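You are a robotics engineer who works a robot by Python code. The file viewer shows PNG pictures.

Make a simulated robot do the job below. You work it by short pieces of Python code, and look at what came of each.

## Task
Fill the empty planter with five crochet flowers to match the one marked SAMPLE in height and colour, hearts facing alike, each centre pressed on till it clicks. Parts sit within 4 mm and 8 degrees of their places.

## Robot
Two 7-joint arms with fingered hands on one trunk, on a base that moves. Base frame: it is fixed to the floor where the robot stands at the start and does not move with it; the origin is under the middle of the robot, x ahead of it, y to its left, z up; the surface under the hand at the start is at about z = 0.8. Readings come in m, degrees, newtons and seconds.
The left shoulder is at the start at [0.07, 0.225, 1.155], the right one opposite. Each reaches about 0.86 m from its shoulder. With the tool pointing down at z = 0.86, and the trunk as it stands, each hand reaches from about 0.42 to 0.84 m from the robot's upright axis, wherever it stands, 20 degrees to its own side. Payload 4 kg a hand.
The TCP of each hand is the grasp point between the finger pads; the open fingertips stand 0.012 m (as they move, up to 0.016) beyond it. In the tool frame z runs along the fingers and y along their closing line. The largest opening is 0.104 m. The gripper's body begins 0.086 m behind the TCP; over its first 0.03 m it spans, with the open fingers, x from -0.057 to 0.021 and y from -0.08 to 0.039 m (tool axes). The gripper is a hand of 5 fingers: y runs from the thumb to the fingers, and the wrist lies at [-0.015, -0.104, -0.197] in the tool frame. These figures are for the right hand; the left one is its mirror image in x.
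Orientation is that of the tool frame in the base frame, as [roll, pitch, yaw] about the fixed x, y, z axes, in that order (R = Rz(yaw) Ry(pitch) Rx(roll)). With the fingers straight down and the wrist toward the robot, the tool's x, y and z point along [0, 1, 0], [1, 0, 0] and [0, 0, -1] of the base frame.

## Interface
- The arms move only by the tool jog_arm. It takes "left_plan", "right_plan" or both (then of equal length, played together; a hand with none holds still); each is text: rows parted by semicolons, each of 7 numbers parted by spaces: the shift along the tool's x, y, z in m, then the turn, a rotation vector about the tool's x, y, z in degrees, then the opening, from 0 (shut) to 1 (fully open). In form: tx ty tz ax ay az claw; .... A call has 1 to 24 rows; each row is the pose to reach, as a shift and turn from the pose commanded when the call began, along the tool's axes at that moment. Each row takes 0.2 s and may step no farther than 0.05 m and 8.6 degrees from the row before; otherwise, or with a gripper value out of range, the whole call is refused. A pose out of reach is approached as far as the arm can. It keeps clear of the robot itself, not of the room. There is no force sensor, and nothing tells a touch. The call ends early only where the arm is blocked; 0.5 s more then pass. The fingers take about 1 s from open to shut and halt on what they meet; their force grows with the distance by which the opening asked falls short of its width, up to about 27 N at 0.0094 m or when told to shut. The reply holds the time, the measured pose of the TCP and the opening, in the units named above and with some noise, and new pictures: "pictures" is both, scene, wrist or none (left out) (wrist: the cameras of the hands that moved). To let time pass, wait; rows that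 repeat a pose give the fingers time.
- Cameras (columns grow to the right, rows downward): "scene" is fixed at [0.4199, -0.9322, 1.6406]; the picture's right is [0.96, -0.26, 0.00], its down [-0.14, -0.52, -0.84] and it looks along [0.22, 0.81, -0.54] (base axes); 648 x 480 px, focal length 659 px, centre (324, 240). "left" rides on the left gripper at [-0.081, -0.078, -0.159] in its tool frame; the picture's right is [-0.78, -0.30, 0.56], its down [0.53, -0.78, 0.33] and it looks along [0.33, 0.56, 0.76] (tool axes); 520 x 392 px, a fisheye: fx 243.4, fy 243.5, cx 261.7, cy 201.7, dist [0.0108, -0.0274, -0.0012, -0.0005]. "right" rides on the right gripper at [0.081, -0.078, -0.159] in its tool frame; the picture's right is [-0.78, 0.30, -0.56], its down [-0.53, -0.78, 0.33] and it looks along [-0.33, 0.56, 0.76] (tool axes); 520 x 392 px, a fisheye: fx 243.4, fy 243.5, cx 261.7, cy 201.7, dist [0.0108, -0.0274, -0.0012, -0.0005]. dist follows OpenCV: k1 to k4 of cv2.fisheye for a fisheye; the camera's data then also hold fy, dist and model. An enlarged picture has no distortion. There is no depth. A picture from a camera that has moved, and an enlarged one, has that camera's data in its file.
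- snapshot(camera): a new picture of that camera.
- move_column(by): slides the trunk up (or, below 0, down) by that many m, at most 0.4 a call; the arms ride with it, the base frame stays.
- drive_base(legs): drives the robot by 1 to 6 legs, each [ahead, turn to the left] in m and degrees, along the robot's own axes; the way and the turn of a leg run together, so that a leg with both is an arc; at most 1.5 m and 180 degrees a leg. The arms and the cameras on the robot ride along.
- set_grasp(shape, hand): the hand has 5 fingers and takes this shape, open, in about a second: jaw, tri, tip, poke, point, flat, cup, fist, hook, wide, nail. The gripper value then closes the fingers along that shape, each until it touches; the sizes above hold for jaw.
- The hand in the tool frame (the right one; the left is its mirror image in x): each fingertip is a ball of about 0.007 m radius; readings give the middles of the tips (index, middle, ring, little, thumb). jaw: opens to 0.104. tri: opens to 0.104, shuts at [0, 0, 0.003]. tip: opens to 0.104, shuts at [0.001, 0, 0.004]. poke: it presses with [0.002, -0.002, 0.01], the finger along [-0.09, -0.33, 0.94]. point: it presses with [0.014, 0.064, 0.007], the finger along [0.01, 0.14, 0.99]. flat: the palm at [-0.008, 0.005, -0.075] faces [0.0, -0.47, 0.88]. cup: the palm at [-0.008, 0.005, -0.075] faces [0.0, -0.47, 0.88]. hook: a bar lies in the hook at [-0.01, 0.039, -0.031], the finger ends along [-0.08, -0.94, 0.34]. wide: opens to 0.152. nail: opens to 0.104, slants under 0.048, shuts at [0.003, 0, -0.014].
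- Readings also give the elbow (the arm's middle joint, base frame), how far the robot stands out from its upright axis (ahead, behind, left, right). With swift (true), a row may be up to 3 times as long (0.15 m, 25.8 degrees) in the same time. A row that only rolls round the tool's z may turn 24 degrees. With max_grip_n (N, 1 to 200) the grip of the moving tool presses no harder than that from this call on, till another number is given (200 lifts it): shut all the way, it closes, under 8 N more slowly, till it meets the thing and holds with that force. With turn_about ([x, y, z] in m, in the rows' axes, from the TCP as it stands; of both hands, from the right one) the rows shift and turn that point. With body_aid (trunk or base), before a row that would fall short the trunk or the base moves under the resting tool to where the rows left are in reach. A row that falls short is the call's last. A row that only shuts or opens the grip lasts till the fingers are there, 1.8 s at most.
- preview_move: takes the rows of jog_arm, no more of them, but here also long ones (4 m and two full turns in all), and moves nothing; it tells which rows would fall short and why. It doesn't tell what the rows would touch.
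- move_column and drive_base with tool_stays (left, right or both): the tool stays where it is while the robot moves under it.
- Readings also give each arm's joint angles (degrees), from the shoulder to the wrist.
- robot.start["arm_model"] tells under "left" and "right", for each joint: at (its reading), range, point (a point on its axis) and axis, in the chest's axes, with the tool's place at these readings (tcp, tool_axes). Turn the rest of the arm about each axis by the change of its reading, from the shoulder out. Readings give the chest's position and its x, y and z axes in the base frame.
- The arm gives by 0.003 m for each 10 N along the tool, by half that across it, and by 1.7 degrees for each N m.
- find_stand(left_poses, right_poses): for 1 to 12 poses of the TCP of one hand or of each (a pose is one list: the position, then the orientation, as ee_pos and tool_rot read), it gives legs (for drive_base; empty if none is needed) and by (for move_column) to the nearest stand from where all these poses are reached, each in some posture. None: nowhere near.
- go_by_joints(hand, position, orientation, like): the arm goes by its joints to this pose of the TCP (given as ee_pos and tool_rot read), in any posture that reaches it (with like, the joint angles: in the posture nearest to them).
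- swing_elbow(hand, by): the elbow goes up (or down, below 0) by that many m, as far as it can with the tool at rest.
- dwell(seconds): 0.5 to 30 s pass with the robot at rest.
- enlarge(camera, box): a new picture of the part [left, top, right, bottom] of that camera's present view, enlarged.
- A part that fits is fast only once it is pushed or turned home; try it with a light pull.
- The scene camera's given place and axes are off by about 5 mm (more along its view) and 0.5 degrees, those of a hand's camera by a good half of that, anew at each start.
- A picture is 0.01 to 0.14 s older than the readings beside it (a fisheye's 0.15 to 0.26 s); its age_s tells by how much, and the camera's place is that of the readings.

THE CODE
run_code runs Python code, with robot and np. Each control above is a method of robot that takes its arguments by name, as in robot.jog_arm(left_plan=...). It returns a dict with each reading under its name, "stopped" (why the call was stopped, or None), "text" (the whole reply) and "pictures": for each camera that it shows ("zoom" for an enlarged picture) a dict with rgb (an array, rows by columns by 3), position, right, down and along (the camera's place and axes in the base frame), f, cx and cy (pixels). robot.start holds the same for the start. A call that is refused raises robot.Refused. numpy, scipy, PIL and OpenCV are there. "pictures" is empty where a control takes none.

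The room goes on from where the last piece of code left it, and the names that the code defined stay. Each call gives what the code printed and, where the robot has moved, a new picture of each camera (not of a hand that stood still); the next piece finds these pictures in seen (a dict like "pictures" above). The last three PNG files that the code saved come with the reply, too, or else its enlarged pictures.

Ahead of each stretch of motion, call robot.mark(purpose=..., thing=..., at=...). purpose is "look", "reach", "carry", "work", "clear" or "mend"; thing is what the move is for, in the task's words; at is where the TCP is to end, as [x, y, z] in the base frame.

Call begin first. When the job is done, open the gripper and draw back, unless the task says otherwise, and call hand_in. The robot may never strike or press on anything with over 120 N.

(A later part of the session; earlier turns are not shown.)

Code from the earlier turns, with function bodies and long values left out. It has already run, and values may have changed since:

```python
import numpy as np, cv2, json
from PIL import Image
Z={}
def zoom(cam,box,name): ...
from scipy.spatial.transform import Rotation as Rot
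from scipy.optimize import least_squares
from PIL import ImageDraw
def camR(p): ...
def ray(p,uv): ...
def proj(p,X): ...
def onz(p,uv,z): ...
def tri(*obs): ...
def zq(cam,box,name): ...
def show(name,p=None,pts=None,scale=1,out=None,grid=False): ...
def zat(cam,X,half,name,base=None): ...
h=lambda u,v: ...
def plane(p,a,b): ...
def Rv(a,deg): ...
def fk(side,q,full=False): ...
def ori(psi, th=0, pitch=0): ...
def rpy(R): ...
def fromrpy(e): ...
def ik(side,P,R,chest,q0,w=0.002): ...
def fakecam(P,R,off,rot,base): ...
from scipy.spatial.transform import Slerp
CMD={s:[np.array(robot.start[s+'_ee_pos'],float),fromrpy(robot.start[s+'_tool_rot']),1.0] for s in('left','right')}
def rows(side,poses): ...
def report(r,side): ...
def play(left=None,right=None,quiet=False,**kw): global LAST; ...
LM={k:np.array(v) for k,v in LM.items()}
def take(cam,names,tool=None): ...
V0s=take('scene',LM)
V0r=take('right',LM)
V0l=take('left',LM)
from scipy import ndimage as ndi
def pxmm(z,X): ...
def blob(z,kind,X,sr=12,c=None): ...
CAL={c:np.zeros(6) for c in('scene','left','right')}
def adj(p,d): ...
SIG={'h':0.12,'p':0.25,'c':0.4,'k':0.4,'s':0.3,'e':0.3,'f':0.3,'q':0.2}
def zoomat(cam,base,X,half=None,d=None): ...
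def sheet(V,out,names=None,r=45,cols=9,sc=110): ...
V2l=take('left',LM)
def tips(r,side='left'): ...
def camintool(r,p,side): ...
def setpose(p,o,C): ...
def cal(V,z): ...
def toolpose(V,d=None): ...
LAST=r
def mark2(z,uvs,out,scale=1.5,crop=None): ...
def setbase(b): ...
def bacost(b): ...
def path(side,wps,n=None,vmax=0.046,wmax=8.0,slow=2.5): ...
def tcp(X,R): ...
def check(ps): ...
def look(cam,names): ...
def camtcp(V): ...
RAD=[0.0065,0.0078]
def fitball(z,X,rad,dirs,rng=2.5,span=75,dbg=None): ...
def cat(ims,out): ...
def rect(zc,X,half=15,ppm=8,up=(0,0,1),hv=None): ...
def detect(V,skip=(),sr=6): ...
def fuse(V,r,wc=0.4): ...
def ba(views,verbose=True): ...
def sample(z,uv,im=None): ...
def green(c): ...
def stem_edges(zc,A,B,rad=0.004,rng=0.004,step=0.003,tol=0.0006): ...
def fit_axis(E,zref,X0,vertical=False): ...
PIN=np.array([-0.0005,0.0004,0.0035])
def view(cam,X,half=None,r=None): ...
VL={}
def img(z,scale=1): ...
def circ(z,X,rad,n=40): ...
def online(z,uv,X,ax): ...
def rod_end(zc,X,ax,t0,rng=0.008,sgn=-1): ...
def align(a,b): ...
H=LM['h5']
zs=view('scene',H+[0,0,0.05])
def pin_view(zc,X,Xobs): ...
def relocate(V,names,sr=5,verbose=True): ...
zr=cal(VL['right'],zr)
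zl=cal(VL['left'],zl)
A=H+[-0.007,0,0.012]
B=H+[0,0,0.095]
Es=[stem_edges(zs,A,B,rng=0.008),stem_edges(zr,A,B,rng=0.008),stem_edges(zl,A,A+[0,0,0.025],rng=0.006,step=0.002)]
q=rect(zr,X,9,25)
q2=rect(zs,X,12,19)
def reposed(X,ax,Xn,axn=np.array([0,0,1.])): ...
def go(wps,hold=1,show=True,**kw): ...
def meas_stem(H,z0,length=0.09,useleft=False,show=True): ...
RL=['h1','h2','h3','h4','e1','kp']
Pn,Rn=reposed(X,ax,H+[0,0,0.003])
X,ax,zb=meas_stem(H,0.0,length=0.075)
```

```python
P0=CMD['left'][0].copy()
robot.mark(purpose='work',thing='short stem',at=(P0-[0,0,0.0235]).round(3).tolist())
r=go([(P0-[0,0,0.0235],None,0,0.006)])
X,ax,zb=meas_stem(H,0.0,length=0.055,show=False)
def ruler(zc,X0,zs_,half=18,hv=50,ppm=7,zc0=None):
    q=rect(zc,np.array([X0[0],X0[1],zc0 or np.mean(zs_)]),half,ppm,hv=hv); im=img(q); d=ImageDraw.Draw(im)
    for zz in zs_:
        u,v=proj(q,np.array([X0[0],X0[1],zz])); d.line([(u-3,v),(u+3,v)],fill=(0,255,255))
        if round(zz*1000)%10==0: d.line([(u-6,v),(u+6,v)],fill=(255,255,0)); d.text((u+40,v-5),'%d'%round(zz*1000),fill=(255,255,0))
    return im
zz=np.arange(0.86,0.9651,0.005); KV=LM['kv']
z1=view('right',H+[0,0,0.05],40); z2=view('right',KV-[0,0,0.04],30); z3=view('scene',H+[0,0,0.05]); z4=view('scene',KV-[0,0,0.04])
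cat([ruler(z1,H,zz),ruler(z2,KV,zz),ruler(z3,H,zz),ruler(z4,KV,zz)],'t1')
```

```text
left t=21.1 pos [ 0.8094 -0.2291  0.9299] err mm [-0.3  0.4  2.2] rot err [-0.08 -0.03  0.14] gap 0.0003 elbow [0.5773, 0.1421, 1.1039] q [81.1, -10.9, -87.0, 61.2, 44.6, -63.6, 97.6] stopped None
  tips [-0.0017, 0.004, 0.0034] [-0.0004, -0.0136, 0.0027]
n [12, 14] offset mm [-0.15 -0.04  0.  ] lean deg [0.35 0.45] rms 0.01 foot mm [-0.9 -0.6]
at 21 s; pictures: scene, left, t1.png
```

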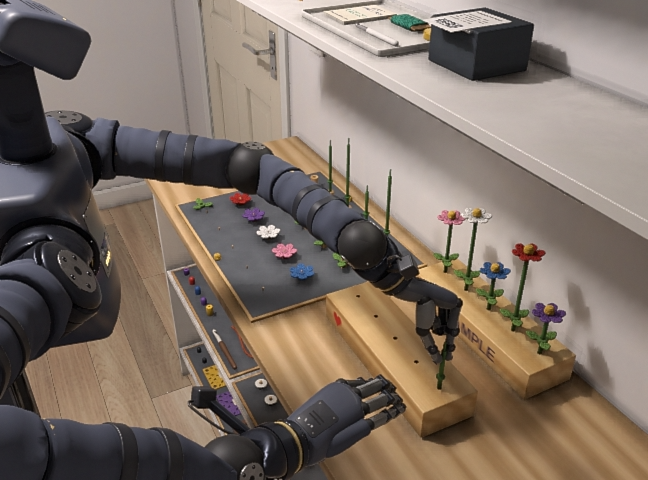

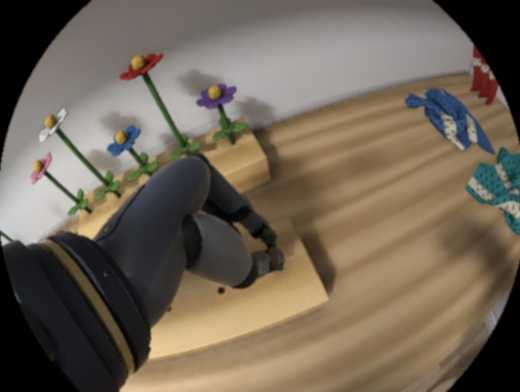

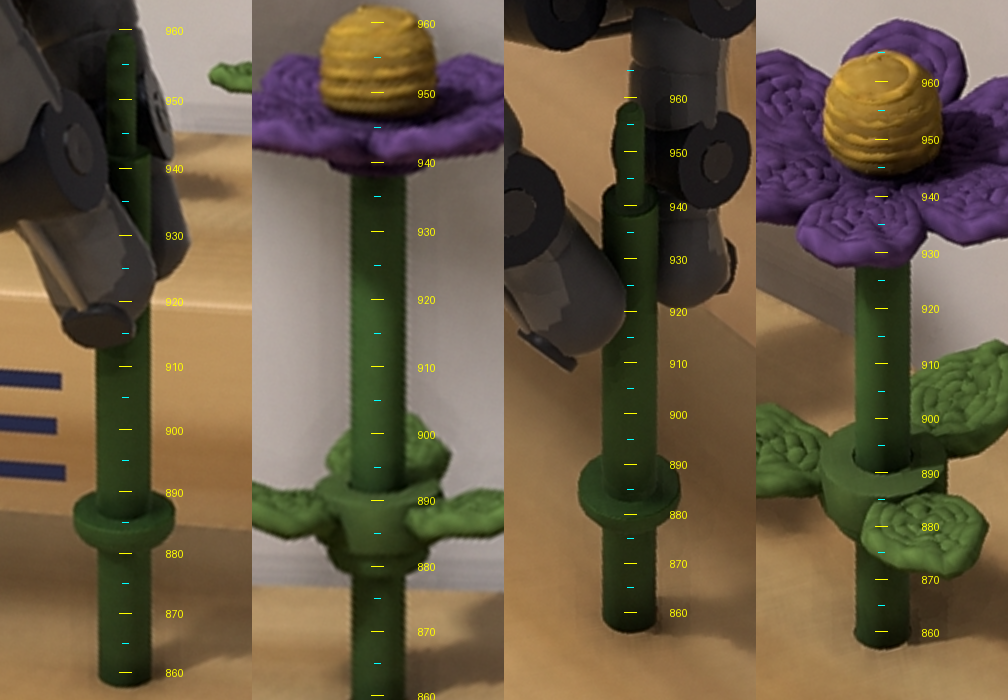

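```python
def collar_z(zc,X,z0,rng=0.008):
    """height of the collar's widest part, from the green just beside the rod on both sides"""
    n=np.cross([0,0,1.],X-zc['position']); n/=np.linalg.norm(n); ts=z0+np.arange(-rng,rng,0.00005); o=[]
    for sg in(1,-1):
        Pw=np.c_[np.full(len(ts),X[0]),np.full(len(ts),X[1]),ts]+sg*n*0.0058
        m=green(sample(zc,proj(zc,Pw)))>0.055
        o.append(ts[m].mean() if m.any() else np.nan)
    return round(float(np.nanmean(o))*1000,2)
print('before',collar_z(z3,H,0.885),collar_z(z1,H,0.885))
P0=CMD['left'][0].copy()
robot.mark(purpose='work',thing='short stem',at=(P0-[0,0,0.004]).round(3).tolist())
r=go([(P0-[0,0,0.004],None,0,0.004)])
z1=view('right',H+[0,0,0.05],40); z3=view('scene',H+[0,0,0.05])
print('after',collar_z(z3,H,0.885),collar_z(z1,H,0.885))
cat([ruler(z1,H,zz),ruler(z2,KV,zz),ruler(z3,H,zz),ruler(z4,KV,zz)],'t1')
```

```text
before 884.95 885.64
left t=22.4 pos [ 0.8097 -0.2291  0.927 ] err mm [-0.   0.4  3.3] rot err [-0.17 -0.13  0.09] gap 0.0004 elbow [0.5809, 0.1431, 1.1037] q [80.8, -10.8, -87.1, 61.1, 44.3, -63.3, 97.6] stopped None
  tips [-0.0009, 0.0073, 0.0047] [-0.0005, -0.0117, 0.0032]
after 884.01 883.41
at 22 s; pictures: scene, t1.png
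```

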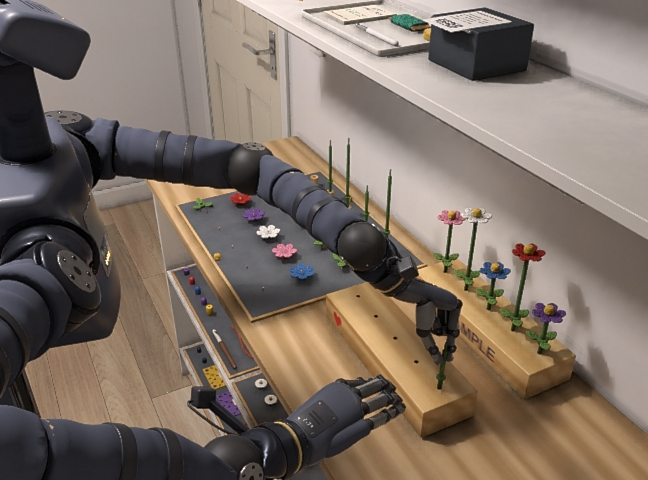

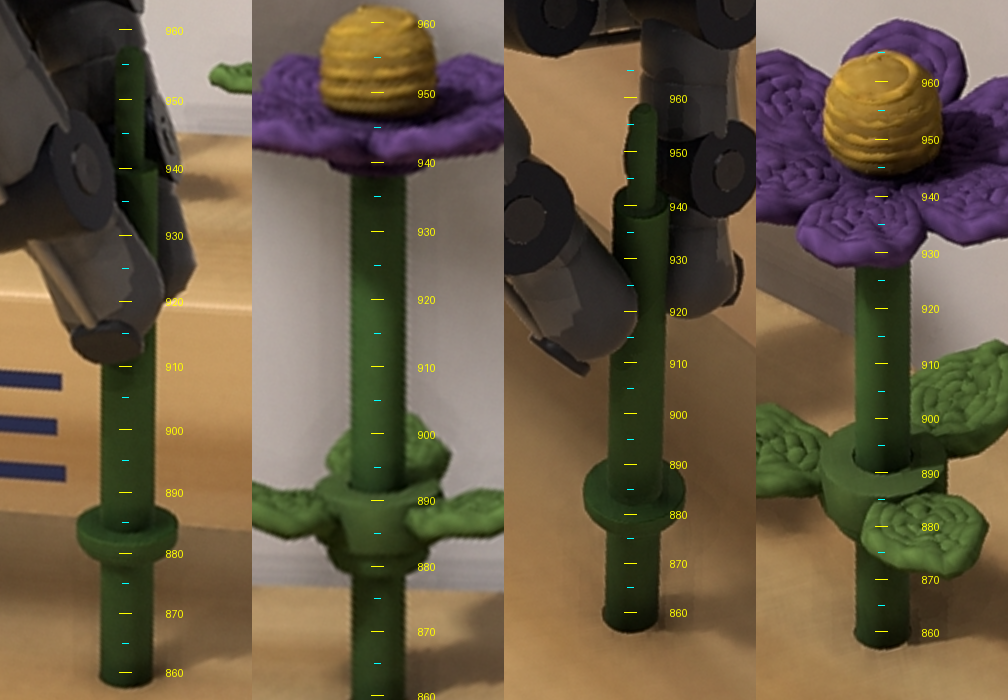

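```python
def ortho(zc,X,half=40,ppm=4):
    n=int(2*half*ppm); uu,vv=np.meshgrid(np.arange(n)+.5,np.arange(n)+.5)
    Pw=np.stack([X[0]-(vv-n/2)/ppm/1000,X[1]-(uu-n/2)/ppm/1000,np.full_like(uu,X[2])],-1)
    m=(proj(zc,Pw.reshape(-1,3))-.5).reshape(n,n,2).astype(np.float32)
    return cv2.remap(np.ascontiguousarray(zc['rgb']),m[...,0],m[...,1],cv2.INTER_CUBIC)
def yaw_of(zc,X,kind,rr=(0.02,0.029),zoff=0.0,colour=None):
    t=np.radians(np.arange(0,360,1.5)); rs=np.arange(rr[0],rr[1],0.001)
    Pw=np.stack([X[0]+np.outer(rs,np.cos(t)),X[1]+np.outer(rs,np.sin(t)),np.full((len(rs),len(t)),X[2]+zoff)],-1)
    c=sample(zc,proj(zc,Pw.reshape(-1,3)).reshape(len(rs),-1,2))
    if kind==3: m=(green(c)>0.055).astype(float)
    else:
        Pw=np.stack([X[0]+0.016*np.cos(t),X[1]+0.016*np.sin(t),np.full(len(t),X[2])],-1); ref=np.median(sample(zc,proj(zc,Pw)),0)
        f=lambda a:np.concatenate([(a+8)/(a+8).sum(-1,keepdims=True)*6,np.log(a.sum(-1,keepdims=True)+20)*0.6],-1)
        m=(np.linalg.norm(f(c)-f(ref),axis=-1)<0.42).astype(float)
    h=(m.mean(0)*np.exp(1j*kind*t)).mean(); return round(float(np.degrees(np.angle(h))/kind),1),round(float(abs(h)),2)
zm=cal(V0s,Z['z_mat']); z4c=cal(V0r,Z['z4']); b2=cal(V0r,Z['b2']); b3=cal(V0l,Z['b3']); b1=cal(V0l,Z['b1']); z6=cal(V0l,Z['z6'])
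PT={}
PT['L5']=tri((cal(V0s,Z['a3']),np.array([223.5,518])/1.5),(b2,np.array([596,348])/1.5),(b3,np.array([355,269])/1.5))
PT['L4']=tri((zm,(481.5,226.5)),(b2,np.array([298,210])/1.5),(b3,np.array([166,470])/1.5))
PT['blue']=tri((zm,(402,341)),(b2,np.array([468,577])/1.5),(b3,np.array([559,368])/1.5))
PT['pink']=tri((zm,(339,267)),(b2,np.array([121,446])/1.5),(b3,np.array([338,591])/1.5))
PT['red']=tri((cal(V0s,Z['z2']),(432.5,95)),(b1,np.array([270,243])/1.5))
PT['L1']=tri((cal(V0s,Z['z2']),(226,127)),(b1,np.array([357,645])/1.5))
for k,v in PT.items(): print(k,v)
PT={k:v[0] for k,v in PT.items()}
PT['L3']=2*PT['L4']-PT['L5']; PT['L2']=3*PT['L4']-2*PT['L5']; d=(PT['red']-PT['blue'])/4; PT['white']=PT['blue']+2*d; PT['purple']=PT['blue']+3*d
v2=cal(V2l,V2l['base']); ims=[]
for k in('L5','L4','L3','L2','L1'):
    X=PT[k]-[0,0,0.006 if k!='L1' else 0.002]; ims.append(ortho(zm,X,40,2.4)); print(k,PT[k],yaw_of(zm,X,3),yaw_of(v2,X,3))
im2=[]
for k in('blue','pink','white','purple','red'):
    X=PT[k]-[0,0,0.003]; im2.append(ortho(zm,X,40,2.4)); print(k,PT[k],yaw_of(zm,X,6,(0.024,0.031)),yaw_of(v2,X,6,(0.024,0.031)))
a2=cal(V0s,Z['a2']); a1=cal(V0s,Z['a1']); zsm=cal(V0s,Z['z_sample']); im3=[]
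for k,zc,zz_,kind in(('kv',a2,0.8915,3),('kr',a2,0.8915,3),('kv',a2,0.9475,6),('kp',a1,0.9875,6),('kw',a1,1.0275,6)):
    X=np.array([*LM[k][:2],zz_]); im3.append(ortho(zc,X,40,2.4)); print(k,yaw_of(zc,X,kind,(0.022,0.03)))
Image.fromarray(np.vstack([np.hstack(ims),np.hstack(im2),np.hstack(im3)])).save('t1.png')
```

```text
L5 (array([0.7749, 0.2092, 0.8292]), [0.47, 0.08, 0.4])
L4 (array([0.7566, 0.2972, 0.829 ]), [0.23, 0.23, 0.22])
blue (array([0.6772, 0.1887, 0.8281]), [0.35, 0.33, 0.1])
pink (array([0.6586, 0.2768, 0.8283]), [0.13, 0.22, 0.14])
red (array([0.6032, 0.5412, 0.8283]), [0.09, 0.09])
L1 (array([0.5062, 0.5574, 0.8168]), [0.03, 0.03])
L5 [0.7749 0.2092 0.8292] (2.7, 0.21) (1.9, 0.26)
L4 [0.7566 0.2972 0.829 ] (-32.1, 0.21) (-33.2, 0.26)
L3 [0.7384 0.3852 0.8287] (49.3, 0.2) (52.0, 0.26)
L2 [0.7201 0.4733 0.8285] (18.0, 0.18) (16.9, 0.26)
L1 [0.5062 0.5574 0.8168] (-15.6, 0.13) (-16.6, 0.26)
blue [0.6772 0.1887 0.8281] (21.7, 0.15) (21.8, 0.16)
pink [0.6586 0.2768 0.8283] (-18.3, 0.13) (-18.2, 0.2)
white [0.6402 0.3649 0.8282] (-2.5, 0.13) (-3.1, 0.23)
purple [0.6217 0.453  0.8282] (2.3, 0.12) (1.8, 0.16)
red [0.6032 0.5412 0.8283] (-18.5, 0.13) (-12.2, 0.03)
kv (12.0, 0.19)
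kr (12.4, 0.19)
kv (-18.6, 0.18)
kp (-22.2, 0.17)
kw (29.8, 0.1)
at 22 s; pictures: t1.png
```

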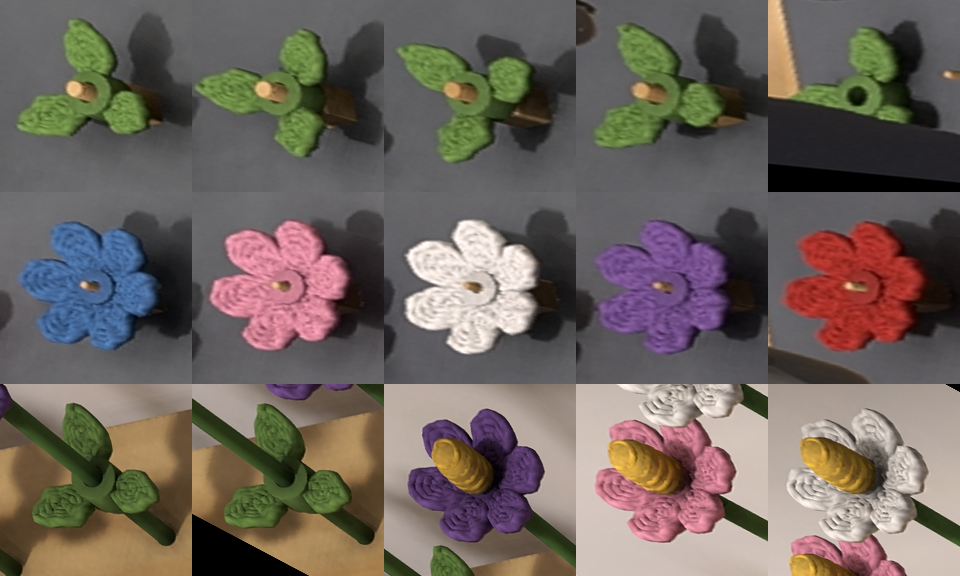

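```python
YAW={'L5':2.2,'L4':-32.8,'L3':51,'L2':17.2,'L1':-16.4,'blue':21.8,'pink':-18.2,'white':-2.8,'purple':2.0,'red':-18.5}
ZMAT=0.8087; UU=np.array([np.cos(np.radians(11.9)),np.sin(np.radians(11.9)),0]); VV=np.array([-UU[1],UU[0],0])
def handspheres(g):
    gap=max(g*0.104,0.008); yi=gap/2+0.0065; yt=-gap/2-0.0075; S=[]
    def cap(a,b,r,n=5,tag=0):
        for t in np.linspace(0,1,n): S.append([*(np.array(a)*(1-t)+np.array(b)*t),r,tag])
    cap((0,yi,0.0035),(-0.002,yi+0.005,-0.014),0.007,3,1); cap((-0.002,yi+0.005,-0.014),(-0.005,0.5*yi+0.028,-0.035),0.0095,3); cap((-0.005,0.5*yi+0.028,-0.035),(-0.008,0.04,-0.072),0.0095)
    cap((0,yt,0.003),(0,yt*0.85-0.012,-0.016),0.008,3,1); cap((0,yt*0.85-0.012,-0.016),(0,yt*0.45-0.026,-0.046),0.0105,4); cap((0,yt*0.45-0.026,-0.052),(-0.002,-0.04,-0.085),0.017,3)
    for x,dz in((0.010,0),(0.027,-0.006),(0.043,-0.016)):
        cap((x,-0.003,-0.046+dz),(x,0.012,-0.026+dz),0.008,3); cap((x,0.012,-0.026+dz),(x,0.036,-0.034+dz),0.009,3); cap((x,0.036,-0.034+dz),(x,0.04,-0.072),0.009,4)
    for x in(-0.008,0.015,0.042): cap((x,0.034,-0.08),(x*0.7+0.004,-0.045,-0.112),0.016,6)
    cap((0.015,-0.062,-0.14),(0.015,-0.104,-0.197),0.048,3); cap((-0.087,-0.087,-0.171),(-0.04,-0.08,-0.17),0.023,3)
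    return np.array(S)
OBS={}  # vertical cylinders: x,y,radius,z0,z1
for i in range(1,6):
    s=LM['s%d'%i]; OBS['sock%d'%i]=(s[0],s[1],0.010,0.8,0.839)
    if i>1: OBS['s%d'%i]=(s[0],s[1],0.005,0.8,s[2]+0.002)
    c=LM['c%d'%i]; OBS['c%d'%i]=(c[0],c[1],0.0085,0.8,0.824)
for k in('kp','kw','kb','kr','kv'): s=LM[k]; OBS[k]=(s[0],s[1],0.033,0.8,s[2]+0.008)
for k in('L2','L3','L4','L5'): OBS[k]=(PT[k][0],PT[k][1],0.032,0.8,0.829)
OBS['L1']=(PT['L1'][0],PT['L1'][1],0.032,0.8,0.821)
for k in('blue','pink','white','purple','red'): OBS[k]=(PT[k][0],PT[k][1],0.033,0.8,0.831)
pg=4*PT['L4']-3*PT['L5']; OBS['peg1']=(pg[0],pg[1],0.0085,0.8,0.829)
OBS['f5']=(H[0],H[1],0.005,0.8,0.958)
def clear(ps,skip=(),k=3):
    out={}
    for j,(P,R,g) in enumerate(ps):
        S=handspheres(g); W=P+S[:,:3]@R.T; rr=S[:,3]; d={}
        for n,(x,y,r_,z0,z1) in OBS.items():
            if n in skip: continue
            a=np.hypot(W[:,0]-x,W[:,1]-y)-r_; b=np.maximum(W[:,2]-z1,z0-W[:,2]); d[n]=(np.hypot(np.maximum(a,0),np.maximum(b,0))+np.minimum(np.maximum(a,b),0)-rr).min()
        u=W@UU; v=W@VV; d['wall']=(1.02-u-rr).min(); d['mat']=(W[:,2]-ZMAT-rr)[S[:,4]==0].min()
        d['shelf']=(np.hypot(np.maximum(0.745-u,0),np.maximum(1.288-W[:,2],0))-rr).min()
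        d['planter']=(np.sqrt(np.maximum(abs(u-0.741)-0.05,0)**2+np.maximum(abs(v+0.258)-0.18,0)**2+np.maximum(W[:,2]-0.86,0)**2)-rr).min()
        for n in d:
            if n not in out or d[n]<out[n][0]: out[n]=(d[n],j)
    print('clearance mm',[(n,round(v[0]*1000,1),v[1]) for n,v in sorted(out.items(),key=lambda a:a[1][0])[:k]])
def azv(a): return np.array([np.cos(np.radians(a)),np.sin(np.radians(a)),0])
L=np.array([*PT['L5'][:2],0.8208])
for psi,th,A in((-27.8,25,242.2),(32.2,22,122.2),(-27.8,20,242.2)):
    R=ori(psi,th); print(psi,th,end=' '); clear([(tcp(L+0.004*azv(A),R),R,g) for g in(0.68,0.2)],skip=('L5',),k=5)
    R=ori(psi+9.8,th); print('   place',end=' '); clear([(tcp(np.array([H[0],H[1],zz_])+0.006*azv(A+9.8),R),R,0.2) for zz_ in(0.96,0.92,0.889)],k=3)
```

```text
-27.8 25 clearance mm [('mat', np.float64(19.1), 0), ('L4', np.float64(23.9), 0), ('blue', np.float64(28.1), 0), ('s5', np.float64(30.5), 0), ('sock5', np.float64(33.7), 0)]
   place clearance mm [('f5', np.float64(5.4), 1), ('planter', np.float64(21.2), 2), ('mat', np.float64(87.3), 2)]
32.2 22 clearance mm [('blue', np.float64(8.5), 0), ('L4', np.float64(8.7), 0), ('mat', np.float64(19.4), 0), ('pink', np.float64(48.2), 0), ('c4', np.float64(53.6), 0)]
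   place clearance mm [('f5', np.float64(5.7), 1), ('planter', np.float64(21.3), 2), ('mat', np.float64(87.6), 2)]
-27.8 20 clearance mm [('mat', np.float64(19.6), 0), ('L4', np.float64(25.6), 0), ('blue', np.float64(28.1), 0), ('s5', np.float64(30.8), 0), ('sock5', np.float64(36.2), 0)]
   place clearance mm [('f5', np.float64(4.1), 1), ('planter', np.float64(21.3), 2), ('mat', np.float64(87.8), 2)]
at 22 s; pictures: none, as the robot has not moved
```

```python
P0,R0,_=CMD['left']; P0=P0.copy()
robot.mark(purpose='clear',thing='short stem',at=(P0+[0,0.005,0.05]).round(3).tolist())
r=play(left=[(P0+[-0.0005,0,0.002],R0,0.25)]*1+[(P0+[-0.0005,0,0.002],R0,0.3)],quiet=True)
R=ori(-27.8,25); G=L+0.003*azv(242.2); Pg=tcp(G,R)
Rm=Slerp([0,1],Rot.from_matrix([R0,R]))
ps=path('left',[(P0+[-0.002,0.02,0.045],R0,0.35,0.025),([0.77,0.0,0.96],Rm(0.55).as_matrix(),0.5),(Pg+[-0.005,-0.005,0.06],R,0.68),(Pg,R,0.68,0.025)]); check(ps); clear(ps,skip=('L5',))
robot.mark(purpose='reach',thing='leaves',at=Pg.round(3).tolist())
r=play(left=ps+ps[-1:])
zl=view('left',L,55); zs=view('scene',L)
X5,ax5,_=meas_stem(H,0.0,length=0.075,show=False)
cat([img(zl,1.2),img(rect(zs,L,45,5))],'t1')
```

```text
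18 every row is in reach
clearance mm [('f5', np.float64(5.3), 0), ('mat', np.float64(19.1), 17), ('L4', np.float64(23.0), 17)]
left t=28.1 pos [0.7731 0.2076 0.8242] err mm [-0.9 -0.8  0.4] rot err [-0.13  0.17  0.06] gap 0.0757 elbow [0.4532, 0.4745, 1.0637] q [63.6, 53.4, -78.5, 83.5, 104.0, -41.8, -4.5] stopped None
n [19, 21] offset mm [-0.34 -0.29  0.  ] lean deg [-0.05 -0.04] rms 0.01 foot mm [-0.5 -0.5]
at 28 s; pictures: scene, left, t1.png
```

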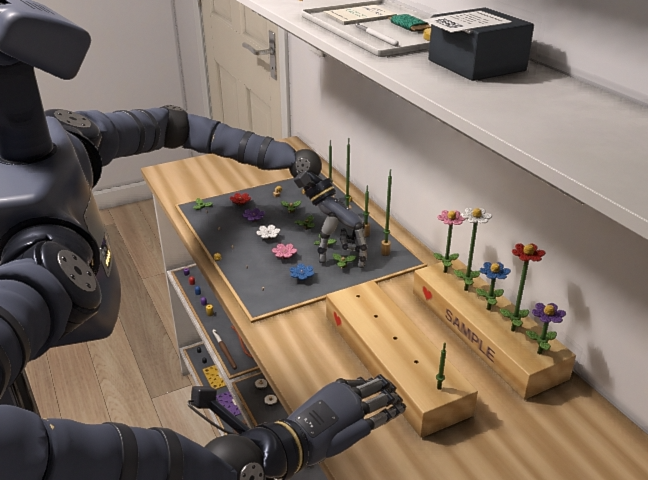

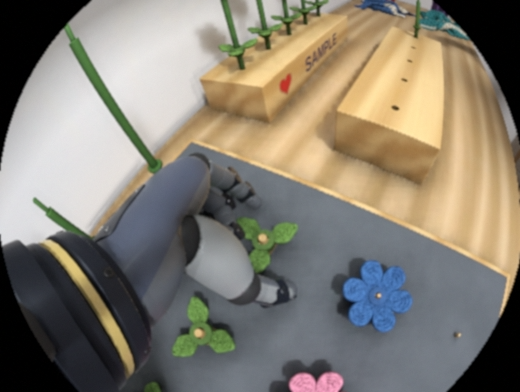

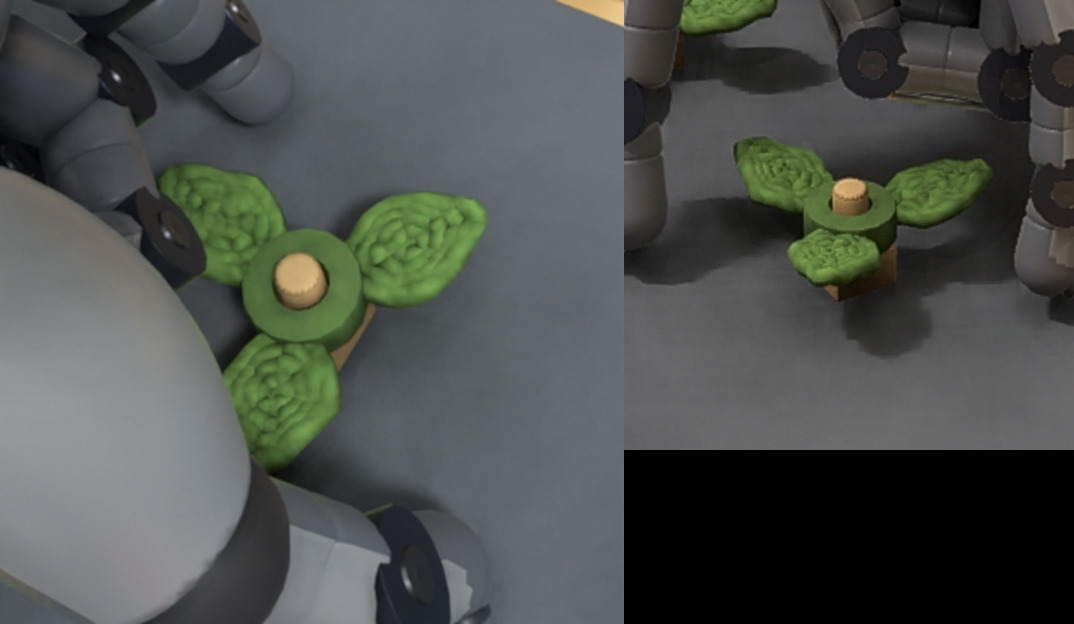

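```python
def circ_edges(zc,X,rad,nrm,rng,im=None,step=6,score=None):
    im=ndi.gaussian_filter(zc['rgb'].astype(float),(.8,.8,0)) if im is None else im
    a=np.cross(nrm,[1,0,0.]); a/=np.linalg.norm(a); b=np.cross(nrm,a); out=[]; k=pxmm(zc,X)
    for t in np.radians(np.arange(0,360,step)):
        p=proj(zc,X+rad*(np.cos(t)*a+np.sin(t)*b)); tg=proj(zc,X+rad*(np.cos(t+.01)*a+np.sin(t+.01)*b))-p; n=np.array([tg[1],-tg[0]])/np.linalg.norm(tg)
        if n@(p-proj(zc,X))<0: n=-n
        ss=np.arange(-rng,rng+1e-6,0.04)*k; uv=p+np.outer(ss,n); c=np.log(sample(zc,uv,im)+12)
        g=np.linalg.norm(np.gradient(c,axis=0),axis=1)*np.exp(-0.5*(ss/k/rng/0.9)**2); j=g.argmax()
        if 0<j<len(ss)-1: out.append((t,uv[j],n,g[j],k))
    return out
def fit_circles(views,X0,circles,nrm=(0,0,1.),zsig=0.002,tiltsig=1e-4,rsig=1e-5,rngs=(1.5,0.8,0.4),dbg=None,mask=None):
    """circles: (radius, height) about a common axis"""
    X=np.array(X0,float); X0=X.copy(); nr=np.array(nrm,float)/nrm[2]; n0=nr.copy(); rs=np.array([c[0] for c in circles]); r0=rs.copy()
    ims=[ndi.gaussian_filter(z['rgb'].astype(float),(.8,.8,0)) for z in views]
    for rng in rngs:
        N=nr/np.linalg.norm(nr); E=[]
        for vi,(z,im) in enumerate(zip(views,ims)):
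            for ci,c in enumerate(circles):
                e=circ_edges(z,X+c[1]*N,rs[ci],N,rng,im)
                if mask: e=[q for q in e if mask(vi,ci,q)]
                if len(e)>4:
                    gm=np.percentile([q[3] for q in e],70); e=[q for q in e if q[3]>0.25*gm]
                    E.append((z,ci,np.array([q[0] for q in e]),np.array([q[1] for q in e]),np.array([q[2] for q in e]),e[0][4]))
        def f(x):
            N=np.array([x[3],x[4],1.]); N/=np.linalg.norm(N); a=np.cross(N,[1,0,0.]); a/=np.linalg.norm(a); b=np.cross(N,a); o=[]
            for z,ci,t,uv,n,k in E:
                p=proj(z,x[:3]+circles[ci][1]*N+x[5+ci]*(np.outer(np.cos(t),a)+np.outer(np.sin(t),b))); e=((p-uv)*n).sum(1)/k/0.1
                o.append(np.sign(e)*np.sqrt(np.log1p(e*e)))
            return np.r_[np.concatenate(o),(x[2]-X0[2])/zsig,(x[3:5]-n0[:2])/tiltsig,(x[5:]-r0)/rsig]
        s=least_squares(f,np.r_[X,nr[:2],rs],x_scale=np.r_[[1e-3]*3,.1,.1,[1e-3]*len(rs)]); X=s.x[:3]; nr=np.r_[s.x[3:5],1]; rs=s.x[5:]
    if dbg is not None:
        N=nr/np.linalg.norm(nr); a=np.cross(N,[1,0,0.]); a/=np.linalg.norm(a); b=np.cross(N,a); t=np.radians(np.arange(0,360,12))
        for z in views:
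            q=rect(z,X,dbg[0],dbg[1]); pts=[]
            for ci,c in enumerate(circles): pts+=list(proj(q,X+c[1]*N+rs[ci]*(np.outer(np.cos(t),a)+np.outer(np.sin(t),b))))
            dbg.append(mark2(q,pts,None,1))
    return X,nr,rs,np.mean(np.abs(s.fun[:-3-len(rs)])<0.85)
relocate(VL['left'],['h1','h2','h3','e1','e2','p5']); zl=cal(VL['left'],zl)
X0=tri((zl,np.array([302,286])/1.2),(rect(zs,L,45,5),(850-624,207)))[0]; print(X0)
dbg=[14,14]; X,nr,rs,q=fit_circles([zl,zs],X0,[(0.0092,0),(0.0044,0)],rsig=3e-4,dbg=dbg,rngs=(0.8,0.5,0.3)); print(X,nr,rs,q); cat(dbg[2:],'t1')
P,R=toolpose(VL['left']); print('tool',P,P-CMD['left'][0],'hub top in tool',R.T@(X-P)*1000,r['left_fingertips'])
```

```text
left d [ 0.6   0.03 -0.24 -0.01  0.04  0.01] {'h1': 0.05, 'h2': 0.04, 'h3': 0.03, 'e2': 0.14, 'p5': 0.05}
[0.7751 0.2094 0.825 ]
[0.7753 0.2093 0.8254] [ 0. -0.  1.] [0.0092 0.0042] 0.8333333333333334
tool [0.7727 0.2078 0.8242] [-0.0014 -0.0006  0.0004] hub top in tool [ 1.7779  1.5877 -2.2043] [[0.0, 0.0418, 0.0045], [0.0079, -0.004, -0.0469], [0.0245, -0.007, -0.0555], [0.036, -0.008, -0.0606], [-0.0008, -0.0428, 0.0033]]
at 28 s; pictures: t1.png
```

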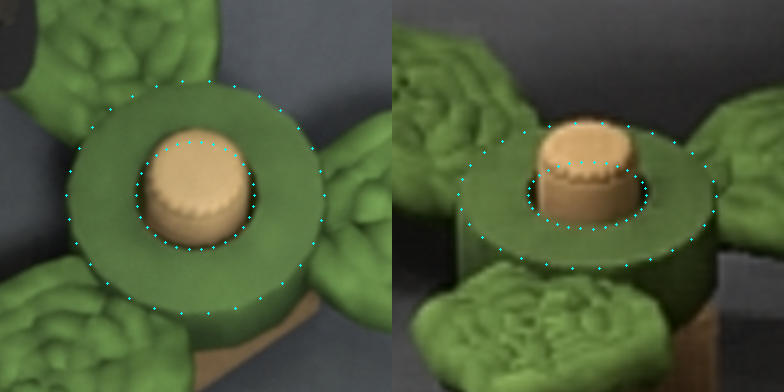

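```python
HUB=[(0.0092,0),(0.0042,0)]
G=X-[0,0,0.004]+0.003*azv(242.2); dP=G-(P+R@PIN); print(dP*1000)
Pn=CMD['left'][0]+dP; R=CMD['left'][1]
robot.mark(purpose='reach',thing='leaves',at=Pn.round(3).tolist())
r=play(left=[(Pn,R,0.55),(Pn,R,0.42),(Pn,R,0.125),(Pn,R,0.125)],max_grip_n=5); print(r['left_fingertips'])
zl=view('left',L,45); zs=view('scene',L)
P,Rr=toolpose(VL['left']); T=P+np.array(r['left_fingertips'])[[0,4]]@Rr.T
ims=[]
for z in(zl,zs):
    q=rect(z,L,36,7); ims.append(mark2(q,circ(q,T[0],RAD[0])+circ(q,T[1],RAD[1]),None,1))
cat(ims,'t1')
```

```text
[1.7527 0.7584 0.1907]
left t=30.2 pos [0.7751 0.2086 0.8236] err mm [-0.7 -0.6 -0.4] rot err [-0.13  0.17 -0.04] gap 0.0249 elbow [0.4575, 0.4783, 1.0622] q [63.5, 53.1, -78.4, 82.9, 104.2, -42.0, -4.8] stopped None
[[-0.0012, 0.0159, 0.003], [0.0086, -0.0039, -0.0508], [0.0255, -0.0075, -0.0593], [0.0356, -0.008, -0.0652], [-0.0009, -0.022, 0.0031]]
at 30 s; pictures: scene, left, t1.png
```

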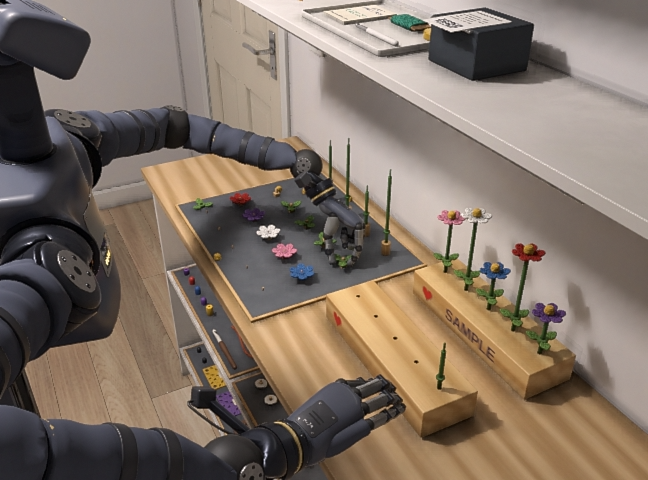

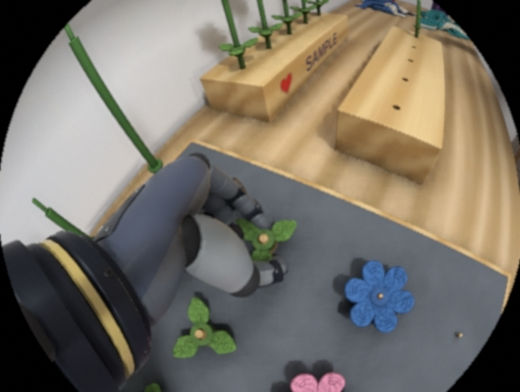

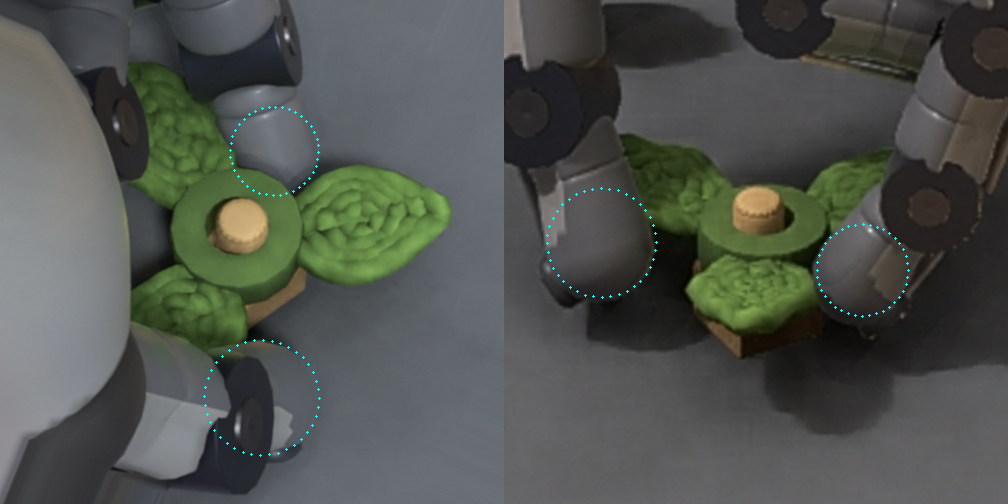

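```python
Pn=CMD['left'][0]+0.0052*azv(242.2)
robot.mark(purpose='mend',thing='leaves',at=Pn.round(3).tolist())
r=play(left=[(CMD['left'][0]+0.001*azv(242.2),R,0.31),(Pn,R,0.31),(Pn,R,0.3),(Pn,R,0.11),(Pn,R,0.11)],max_grip_n=6); print(r['left_fingertips'])
def grip_pic(X,half=36,ppm=7,cams=('left','scene'),out='t1'):
    zs_=[view(c,X,None if c=='scene' else 45) for c in cams]
    P,Rr=toolpose(VL['left']); T=P+np.array(LAST['left_fingertips'])[[0,4]]@Rr.T; ims=[]
    for z in zs_:
        q=rect(z,X,half,ppm); ims.append(mark2(q,circ(q,T[0],RAD[0],24)+circ(q,T[1],RAD[1],24),None,1))
    cat(ims,out); return zs_
zl,zs=grip_pic(L)
```

```text
left t=32.6 pos [0.7728 0.2047 0.8255] err mm [-0.6  0.1  1.5] rot err [-0.13  0.17  0.06] gap 0.0165 elbow [0.4571, 0.4769, 1.0635] q [63.6, 53.2, -78.6, 83.9, 103.4, -41.6, -3.6] stopped None
[[-0.0008, 0.0127, 0.0025], [0.0081, -0.0038, -0.0507], [0.0255, -0.0075, -0.0593], [0.0356, -0.008, -0.0652], [-0.0002, -0.0144, 0.0019]]
at 33 s; pictures: scene, left, t1.png
```

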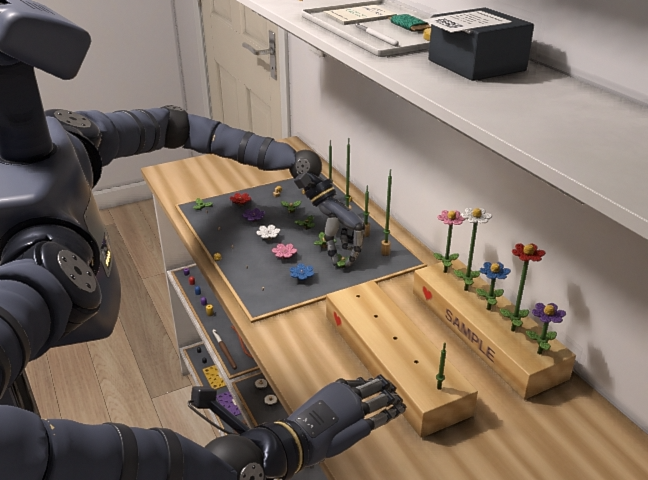

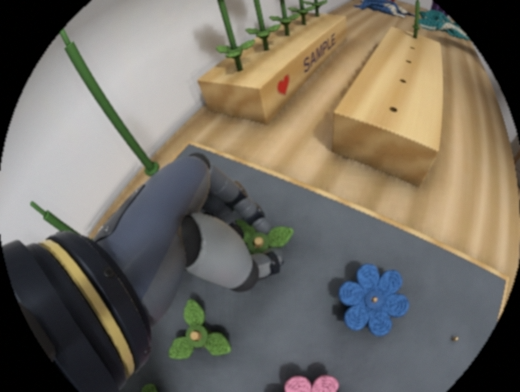

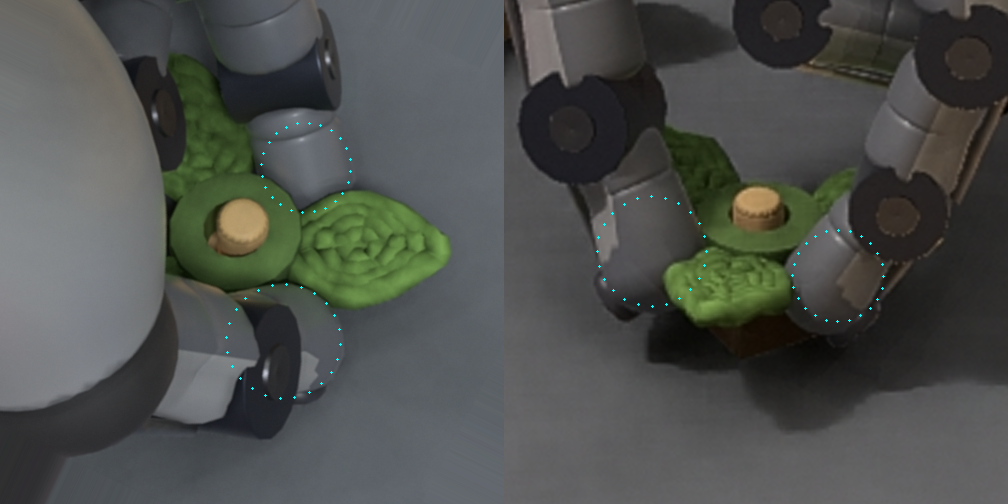

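```python
P0=CMD['left'][0].copy()
robot.mark(purpose='carry',thing='leaves',at=(P0+[0,0,0.035]).round(3).tolist())
ps=[(P0,R,0.065)]; CMD['left'][2]=0.065
ps+=path('left',[(P0+[0,0,0.014],R,0.065,0.007),(P0+[0,0,0.035],R,0.065,0.02)])
r=play(left=ps+ps[-1:]); print(r['left_fingertips'])
zl,zs=grip_pic(L+[0,0,0.035])
```

```text
left t=34.4 pos [0.7731 0.2047 0.8603] err mm [-0.3  0.1  1.3] rot err [-0.13  0.17  0.06] gap 0.012 elbow [0.4527, 0.4813, 1.0798] q [66.7, 54.7, -77.5, 86.6, 102.5, -44.8, 0.0] stopped None
[[-0.0007, 0.0108, 0.0044], [0.0074, -0.0042, -0.0528], [0.0257, -0.0063, -0.0612], [0.0371, -0.0065, -0.0661], [-0.0012, -0.0137, 0.0028]]
at 34 s; pictures: scene, left, t1.png
```

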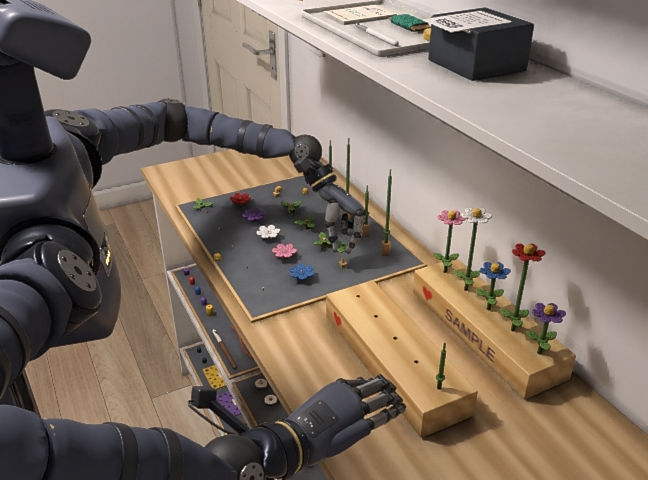

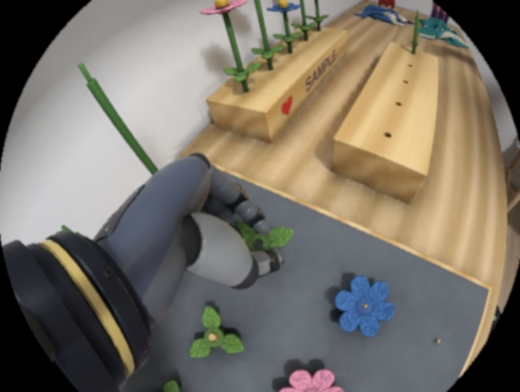

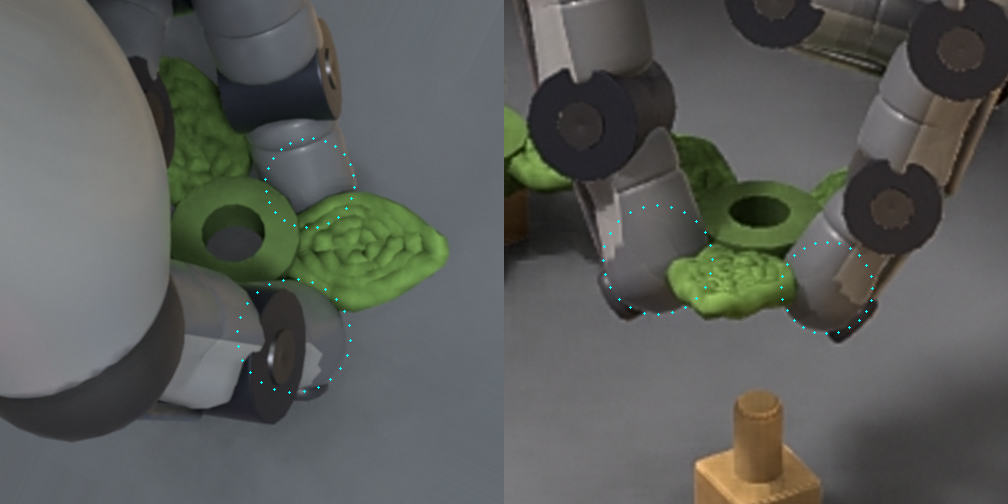

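```python
relocate(VL['left'],['h1','h2','h3','e1','e2','p5']); zl=cal(VL['left'],zl)
c=L+[0,0,0.035]; X0=tri((rect(view('left',c,45),c,36,7),(233,232)),(rect(zs,c,36,7),(759-504,212)))[0]
relocate(VL['left'],['h1','h2','h3','e1','e2','p5'],verbose=False)
dbg=[14,14]; X,nr,rs,q=fit_circles([zl,zs],X0,HUB,tiltsig=0.1,dbg=dbg,rngs=(0.8,0.5,0.3)); print(X,np.degrees(nr[:2]),rs,q); cat(dbg[2:],'t1')
P,Rr=toolpose(VL['left']); hubT=Rr.T@(X-P); nT=Rr.T@nr/np.linalg.norm(nr); print(hubT*1000,nT)
def leaf_yaw(zc,X,a0):
    t=np.radians(a0+np.arange(-45,45,1.)); rs=np.arange(0.019,0.028,0.001)
    Pw=np.stack([X[0]+np.outer(rs,np.cos(t)),X[1]+np.outer(rs,np.sin(t)),np.full((len(rs),len(t)),X[2]-0.001)],-1)
    m=(green(sample(zc,proj(zc,Pw.reshape(-1,3))))>0.055).reshape(len(rs),-1).sum(0); return float(np.degrees((m*t).sum()/m.sum()))
print(leaf_yaw(zl,X,242))
```

```text
left d [ 0.54  0.15 -0.39 -0.02  0.01 -0.01] {'h1': 0.06, 'h2': 0.03, 'h3': 0.07, 'e2': 0.17, 'p5': 0.05}
[0.7759 0.2111 0.8611] [2.4501 1.4958] [0.0092 0.0042] 0.6666666666666666
[ 6.1689 -0.3155 -4.5834] [-0.3856  0.0247 -0.9223]
240.73076923076925
at 34 s; pictures: t1.png
```

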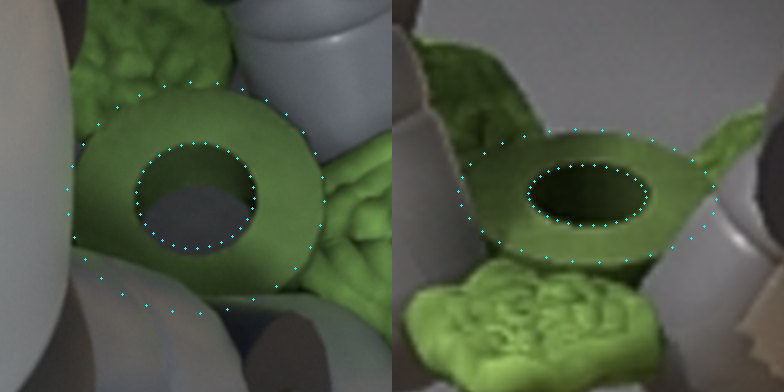

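```python
UP=np.array([0,0,1.])
def place_pose(hubT,nT,Rt,Xt):
    Rt=align(Rt@nT,UP)@Rt; return Xt-Rt@hubT,Rt
S5=np.array([X5[0],X5[1],0.940])
Pt,Rt=place_pose(hubT,nT,ori(-27.8+252-240.7,25),S5+[0,0,0.0175+0.008+0.005])
Rm=Slerp([0,1],Rot.from_matrix([CMD['left'][1],Rt]))
ps=path('left',[([0.765,0.12,0.955],Rm(0.3).as_matrix(),None),(Pt+[-0.01,0.07,0.018],Rt,None),(Pt,Rt,None,0.03)]); check(ps); clear(ps,skip=('L5',))
OBS['L5']=(*OBS['L5'][:2],0.0085,0.8,0.829)
robot.mark(purpose='carry',thing='leaves',at=Pt.round(3).tolist())
r=play(left=ps+ps[-1:]); print(r['left_fingertips'][0],r['left_fingertips'][4])
LL=['h2','h3','h4','kv','kr','kb','kw']
def three(X,half=22,ppm=7,hv=30,ll=None,right=True,out='t1',dz=0):
    zl=view('left',X,34); relocate(VL['left'],ll or LL); zl=cal(VL['left'],zl); zs=view('scene',X+[0,0,dz]); o=[zl,zs]
    if right:
        zr=view('right',X+[0,0,dz],30); relocate(VL['right'],RL,verbose=False); o.append(cal(VL['right'],zr))
    if out: cat([img(rect(z,X,half,ppm,hv=hv)) for z in o],out)
    return o
zl,zs,zr=three(S5+[0,0,0.022],dz=-0.015)
P,Rr=toolpose(VL['left']); print('tool-cmd',(P-CMD['left'][0])*1000)
dbg=[14,14]; X,nr,rs,q=fit_circles([zl,zs],P+Rr@hubT,HUB,nrm=Rr@nT,tiltsig=0.1,dbg=dbg,rngs=(1.0,0.5,0.3)); print((X-S5)*1000,np.degrees(nr[:2]),q,Rr.T@(X-P)*1000); cat(dbg[2:],'t2')
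```

```text
15 every row is in reach
clearance mm [('f5', np.float64(4.1), 14), ('s5', np.float64(28.7), 0), ('blue', np.float64(58.5), 0)]
left t=37.8 pos [ 0.8037 -0.2404  0.9692] err mm [1.6 0.5 0.5] rot err [ 0.    0.42 -0.25] gap 0.013 elbow [0.5846, 0.1552, 1.1327] q [85.7, -8.9, -85.6, 58.1, 63.6, -52.6, 64.0] stopped None
[-0.0011, 0.0118, 0.0031] [-0.0014, -0.0127, 0.0023]
left d [ 0.6   0.12 -1.77  0.05 -0.03  0.04] {'h2': 0.09, 'h3': 0.06, 'h4': 0.16, 'kv': 0.02, 'kr': 0.19, 'kb': 0.48, 'kw': 0.75}
tool-cmd [-0.6154 -0.0696  2.0823]
[ 0.6186  0.4475 31.661 ] [ 0.8124 -1.0358] 0.5854922279792746 [ 7.316   0.6618 -4.0413]
at 38 s; pictures: scene, left, t1.png, t2.png
```

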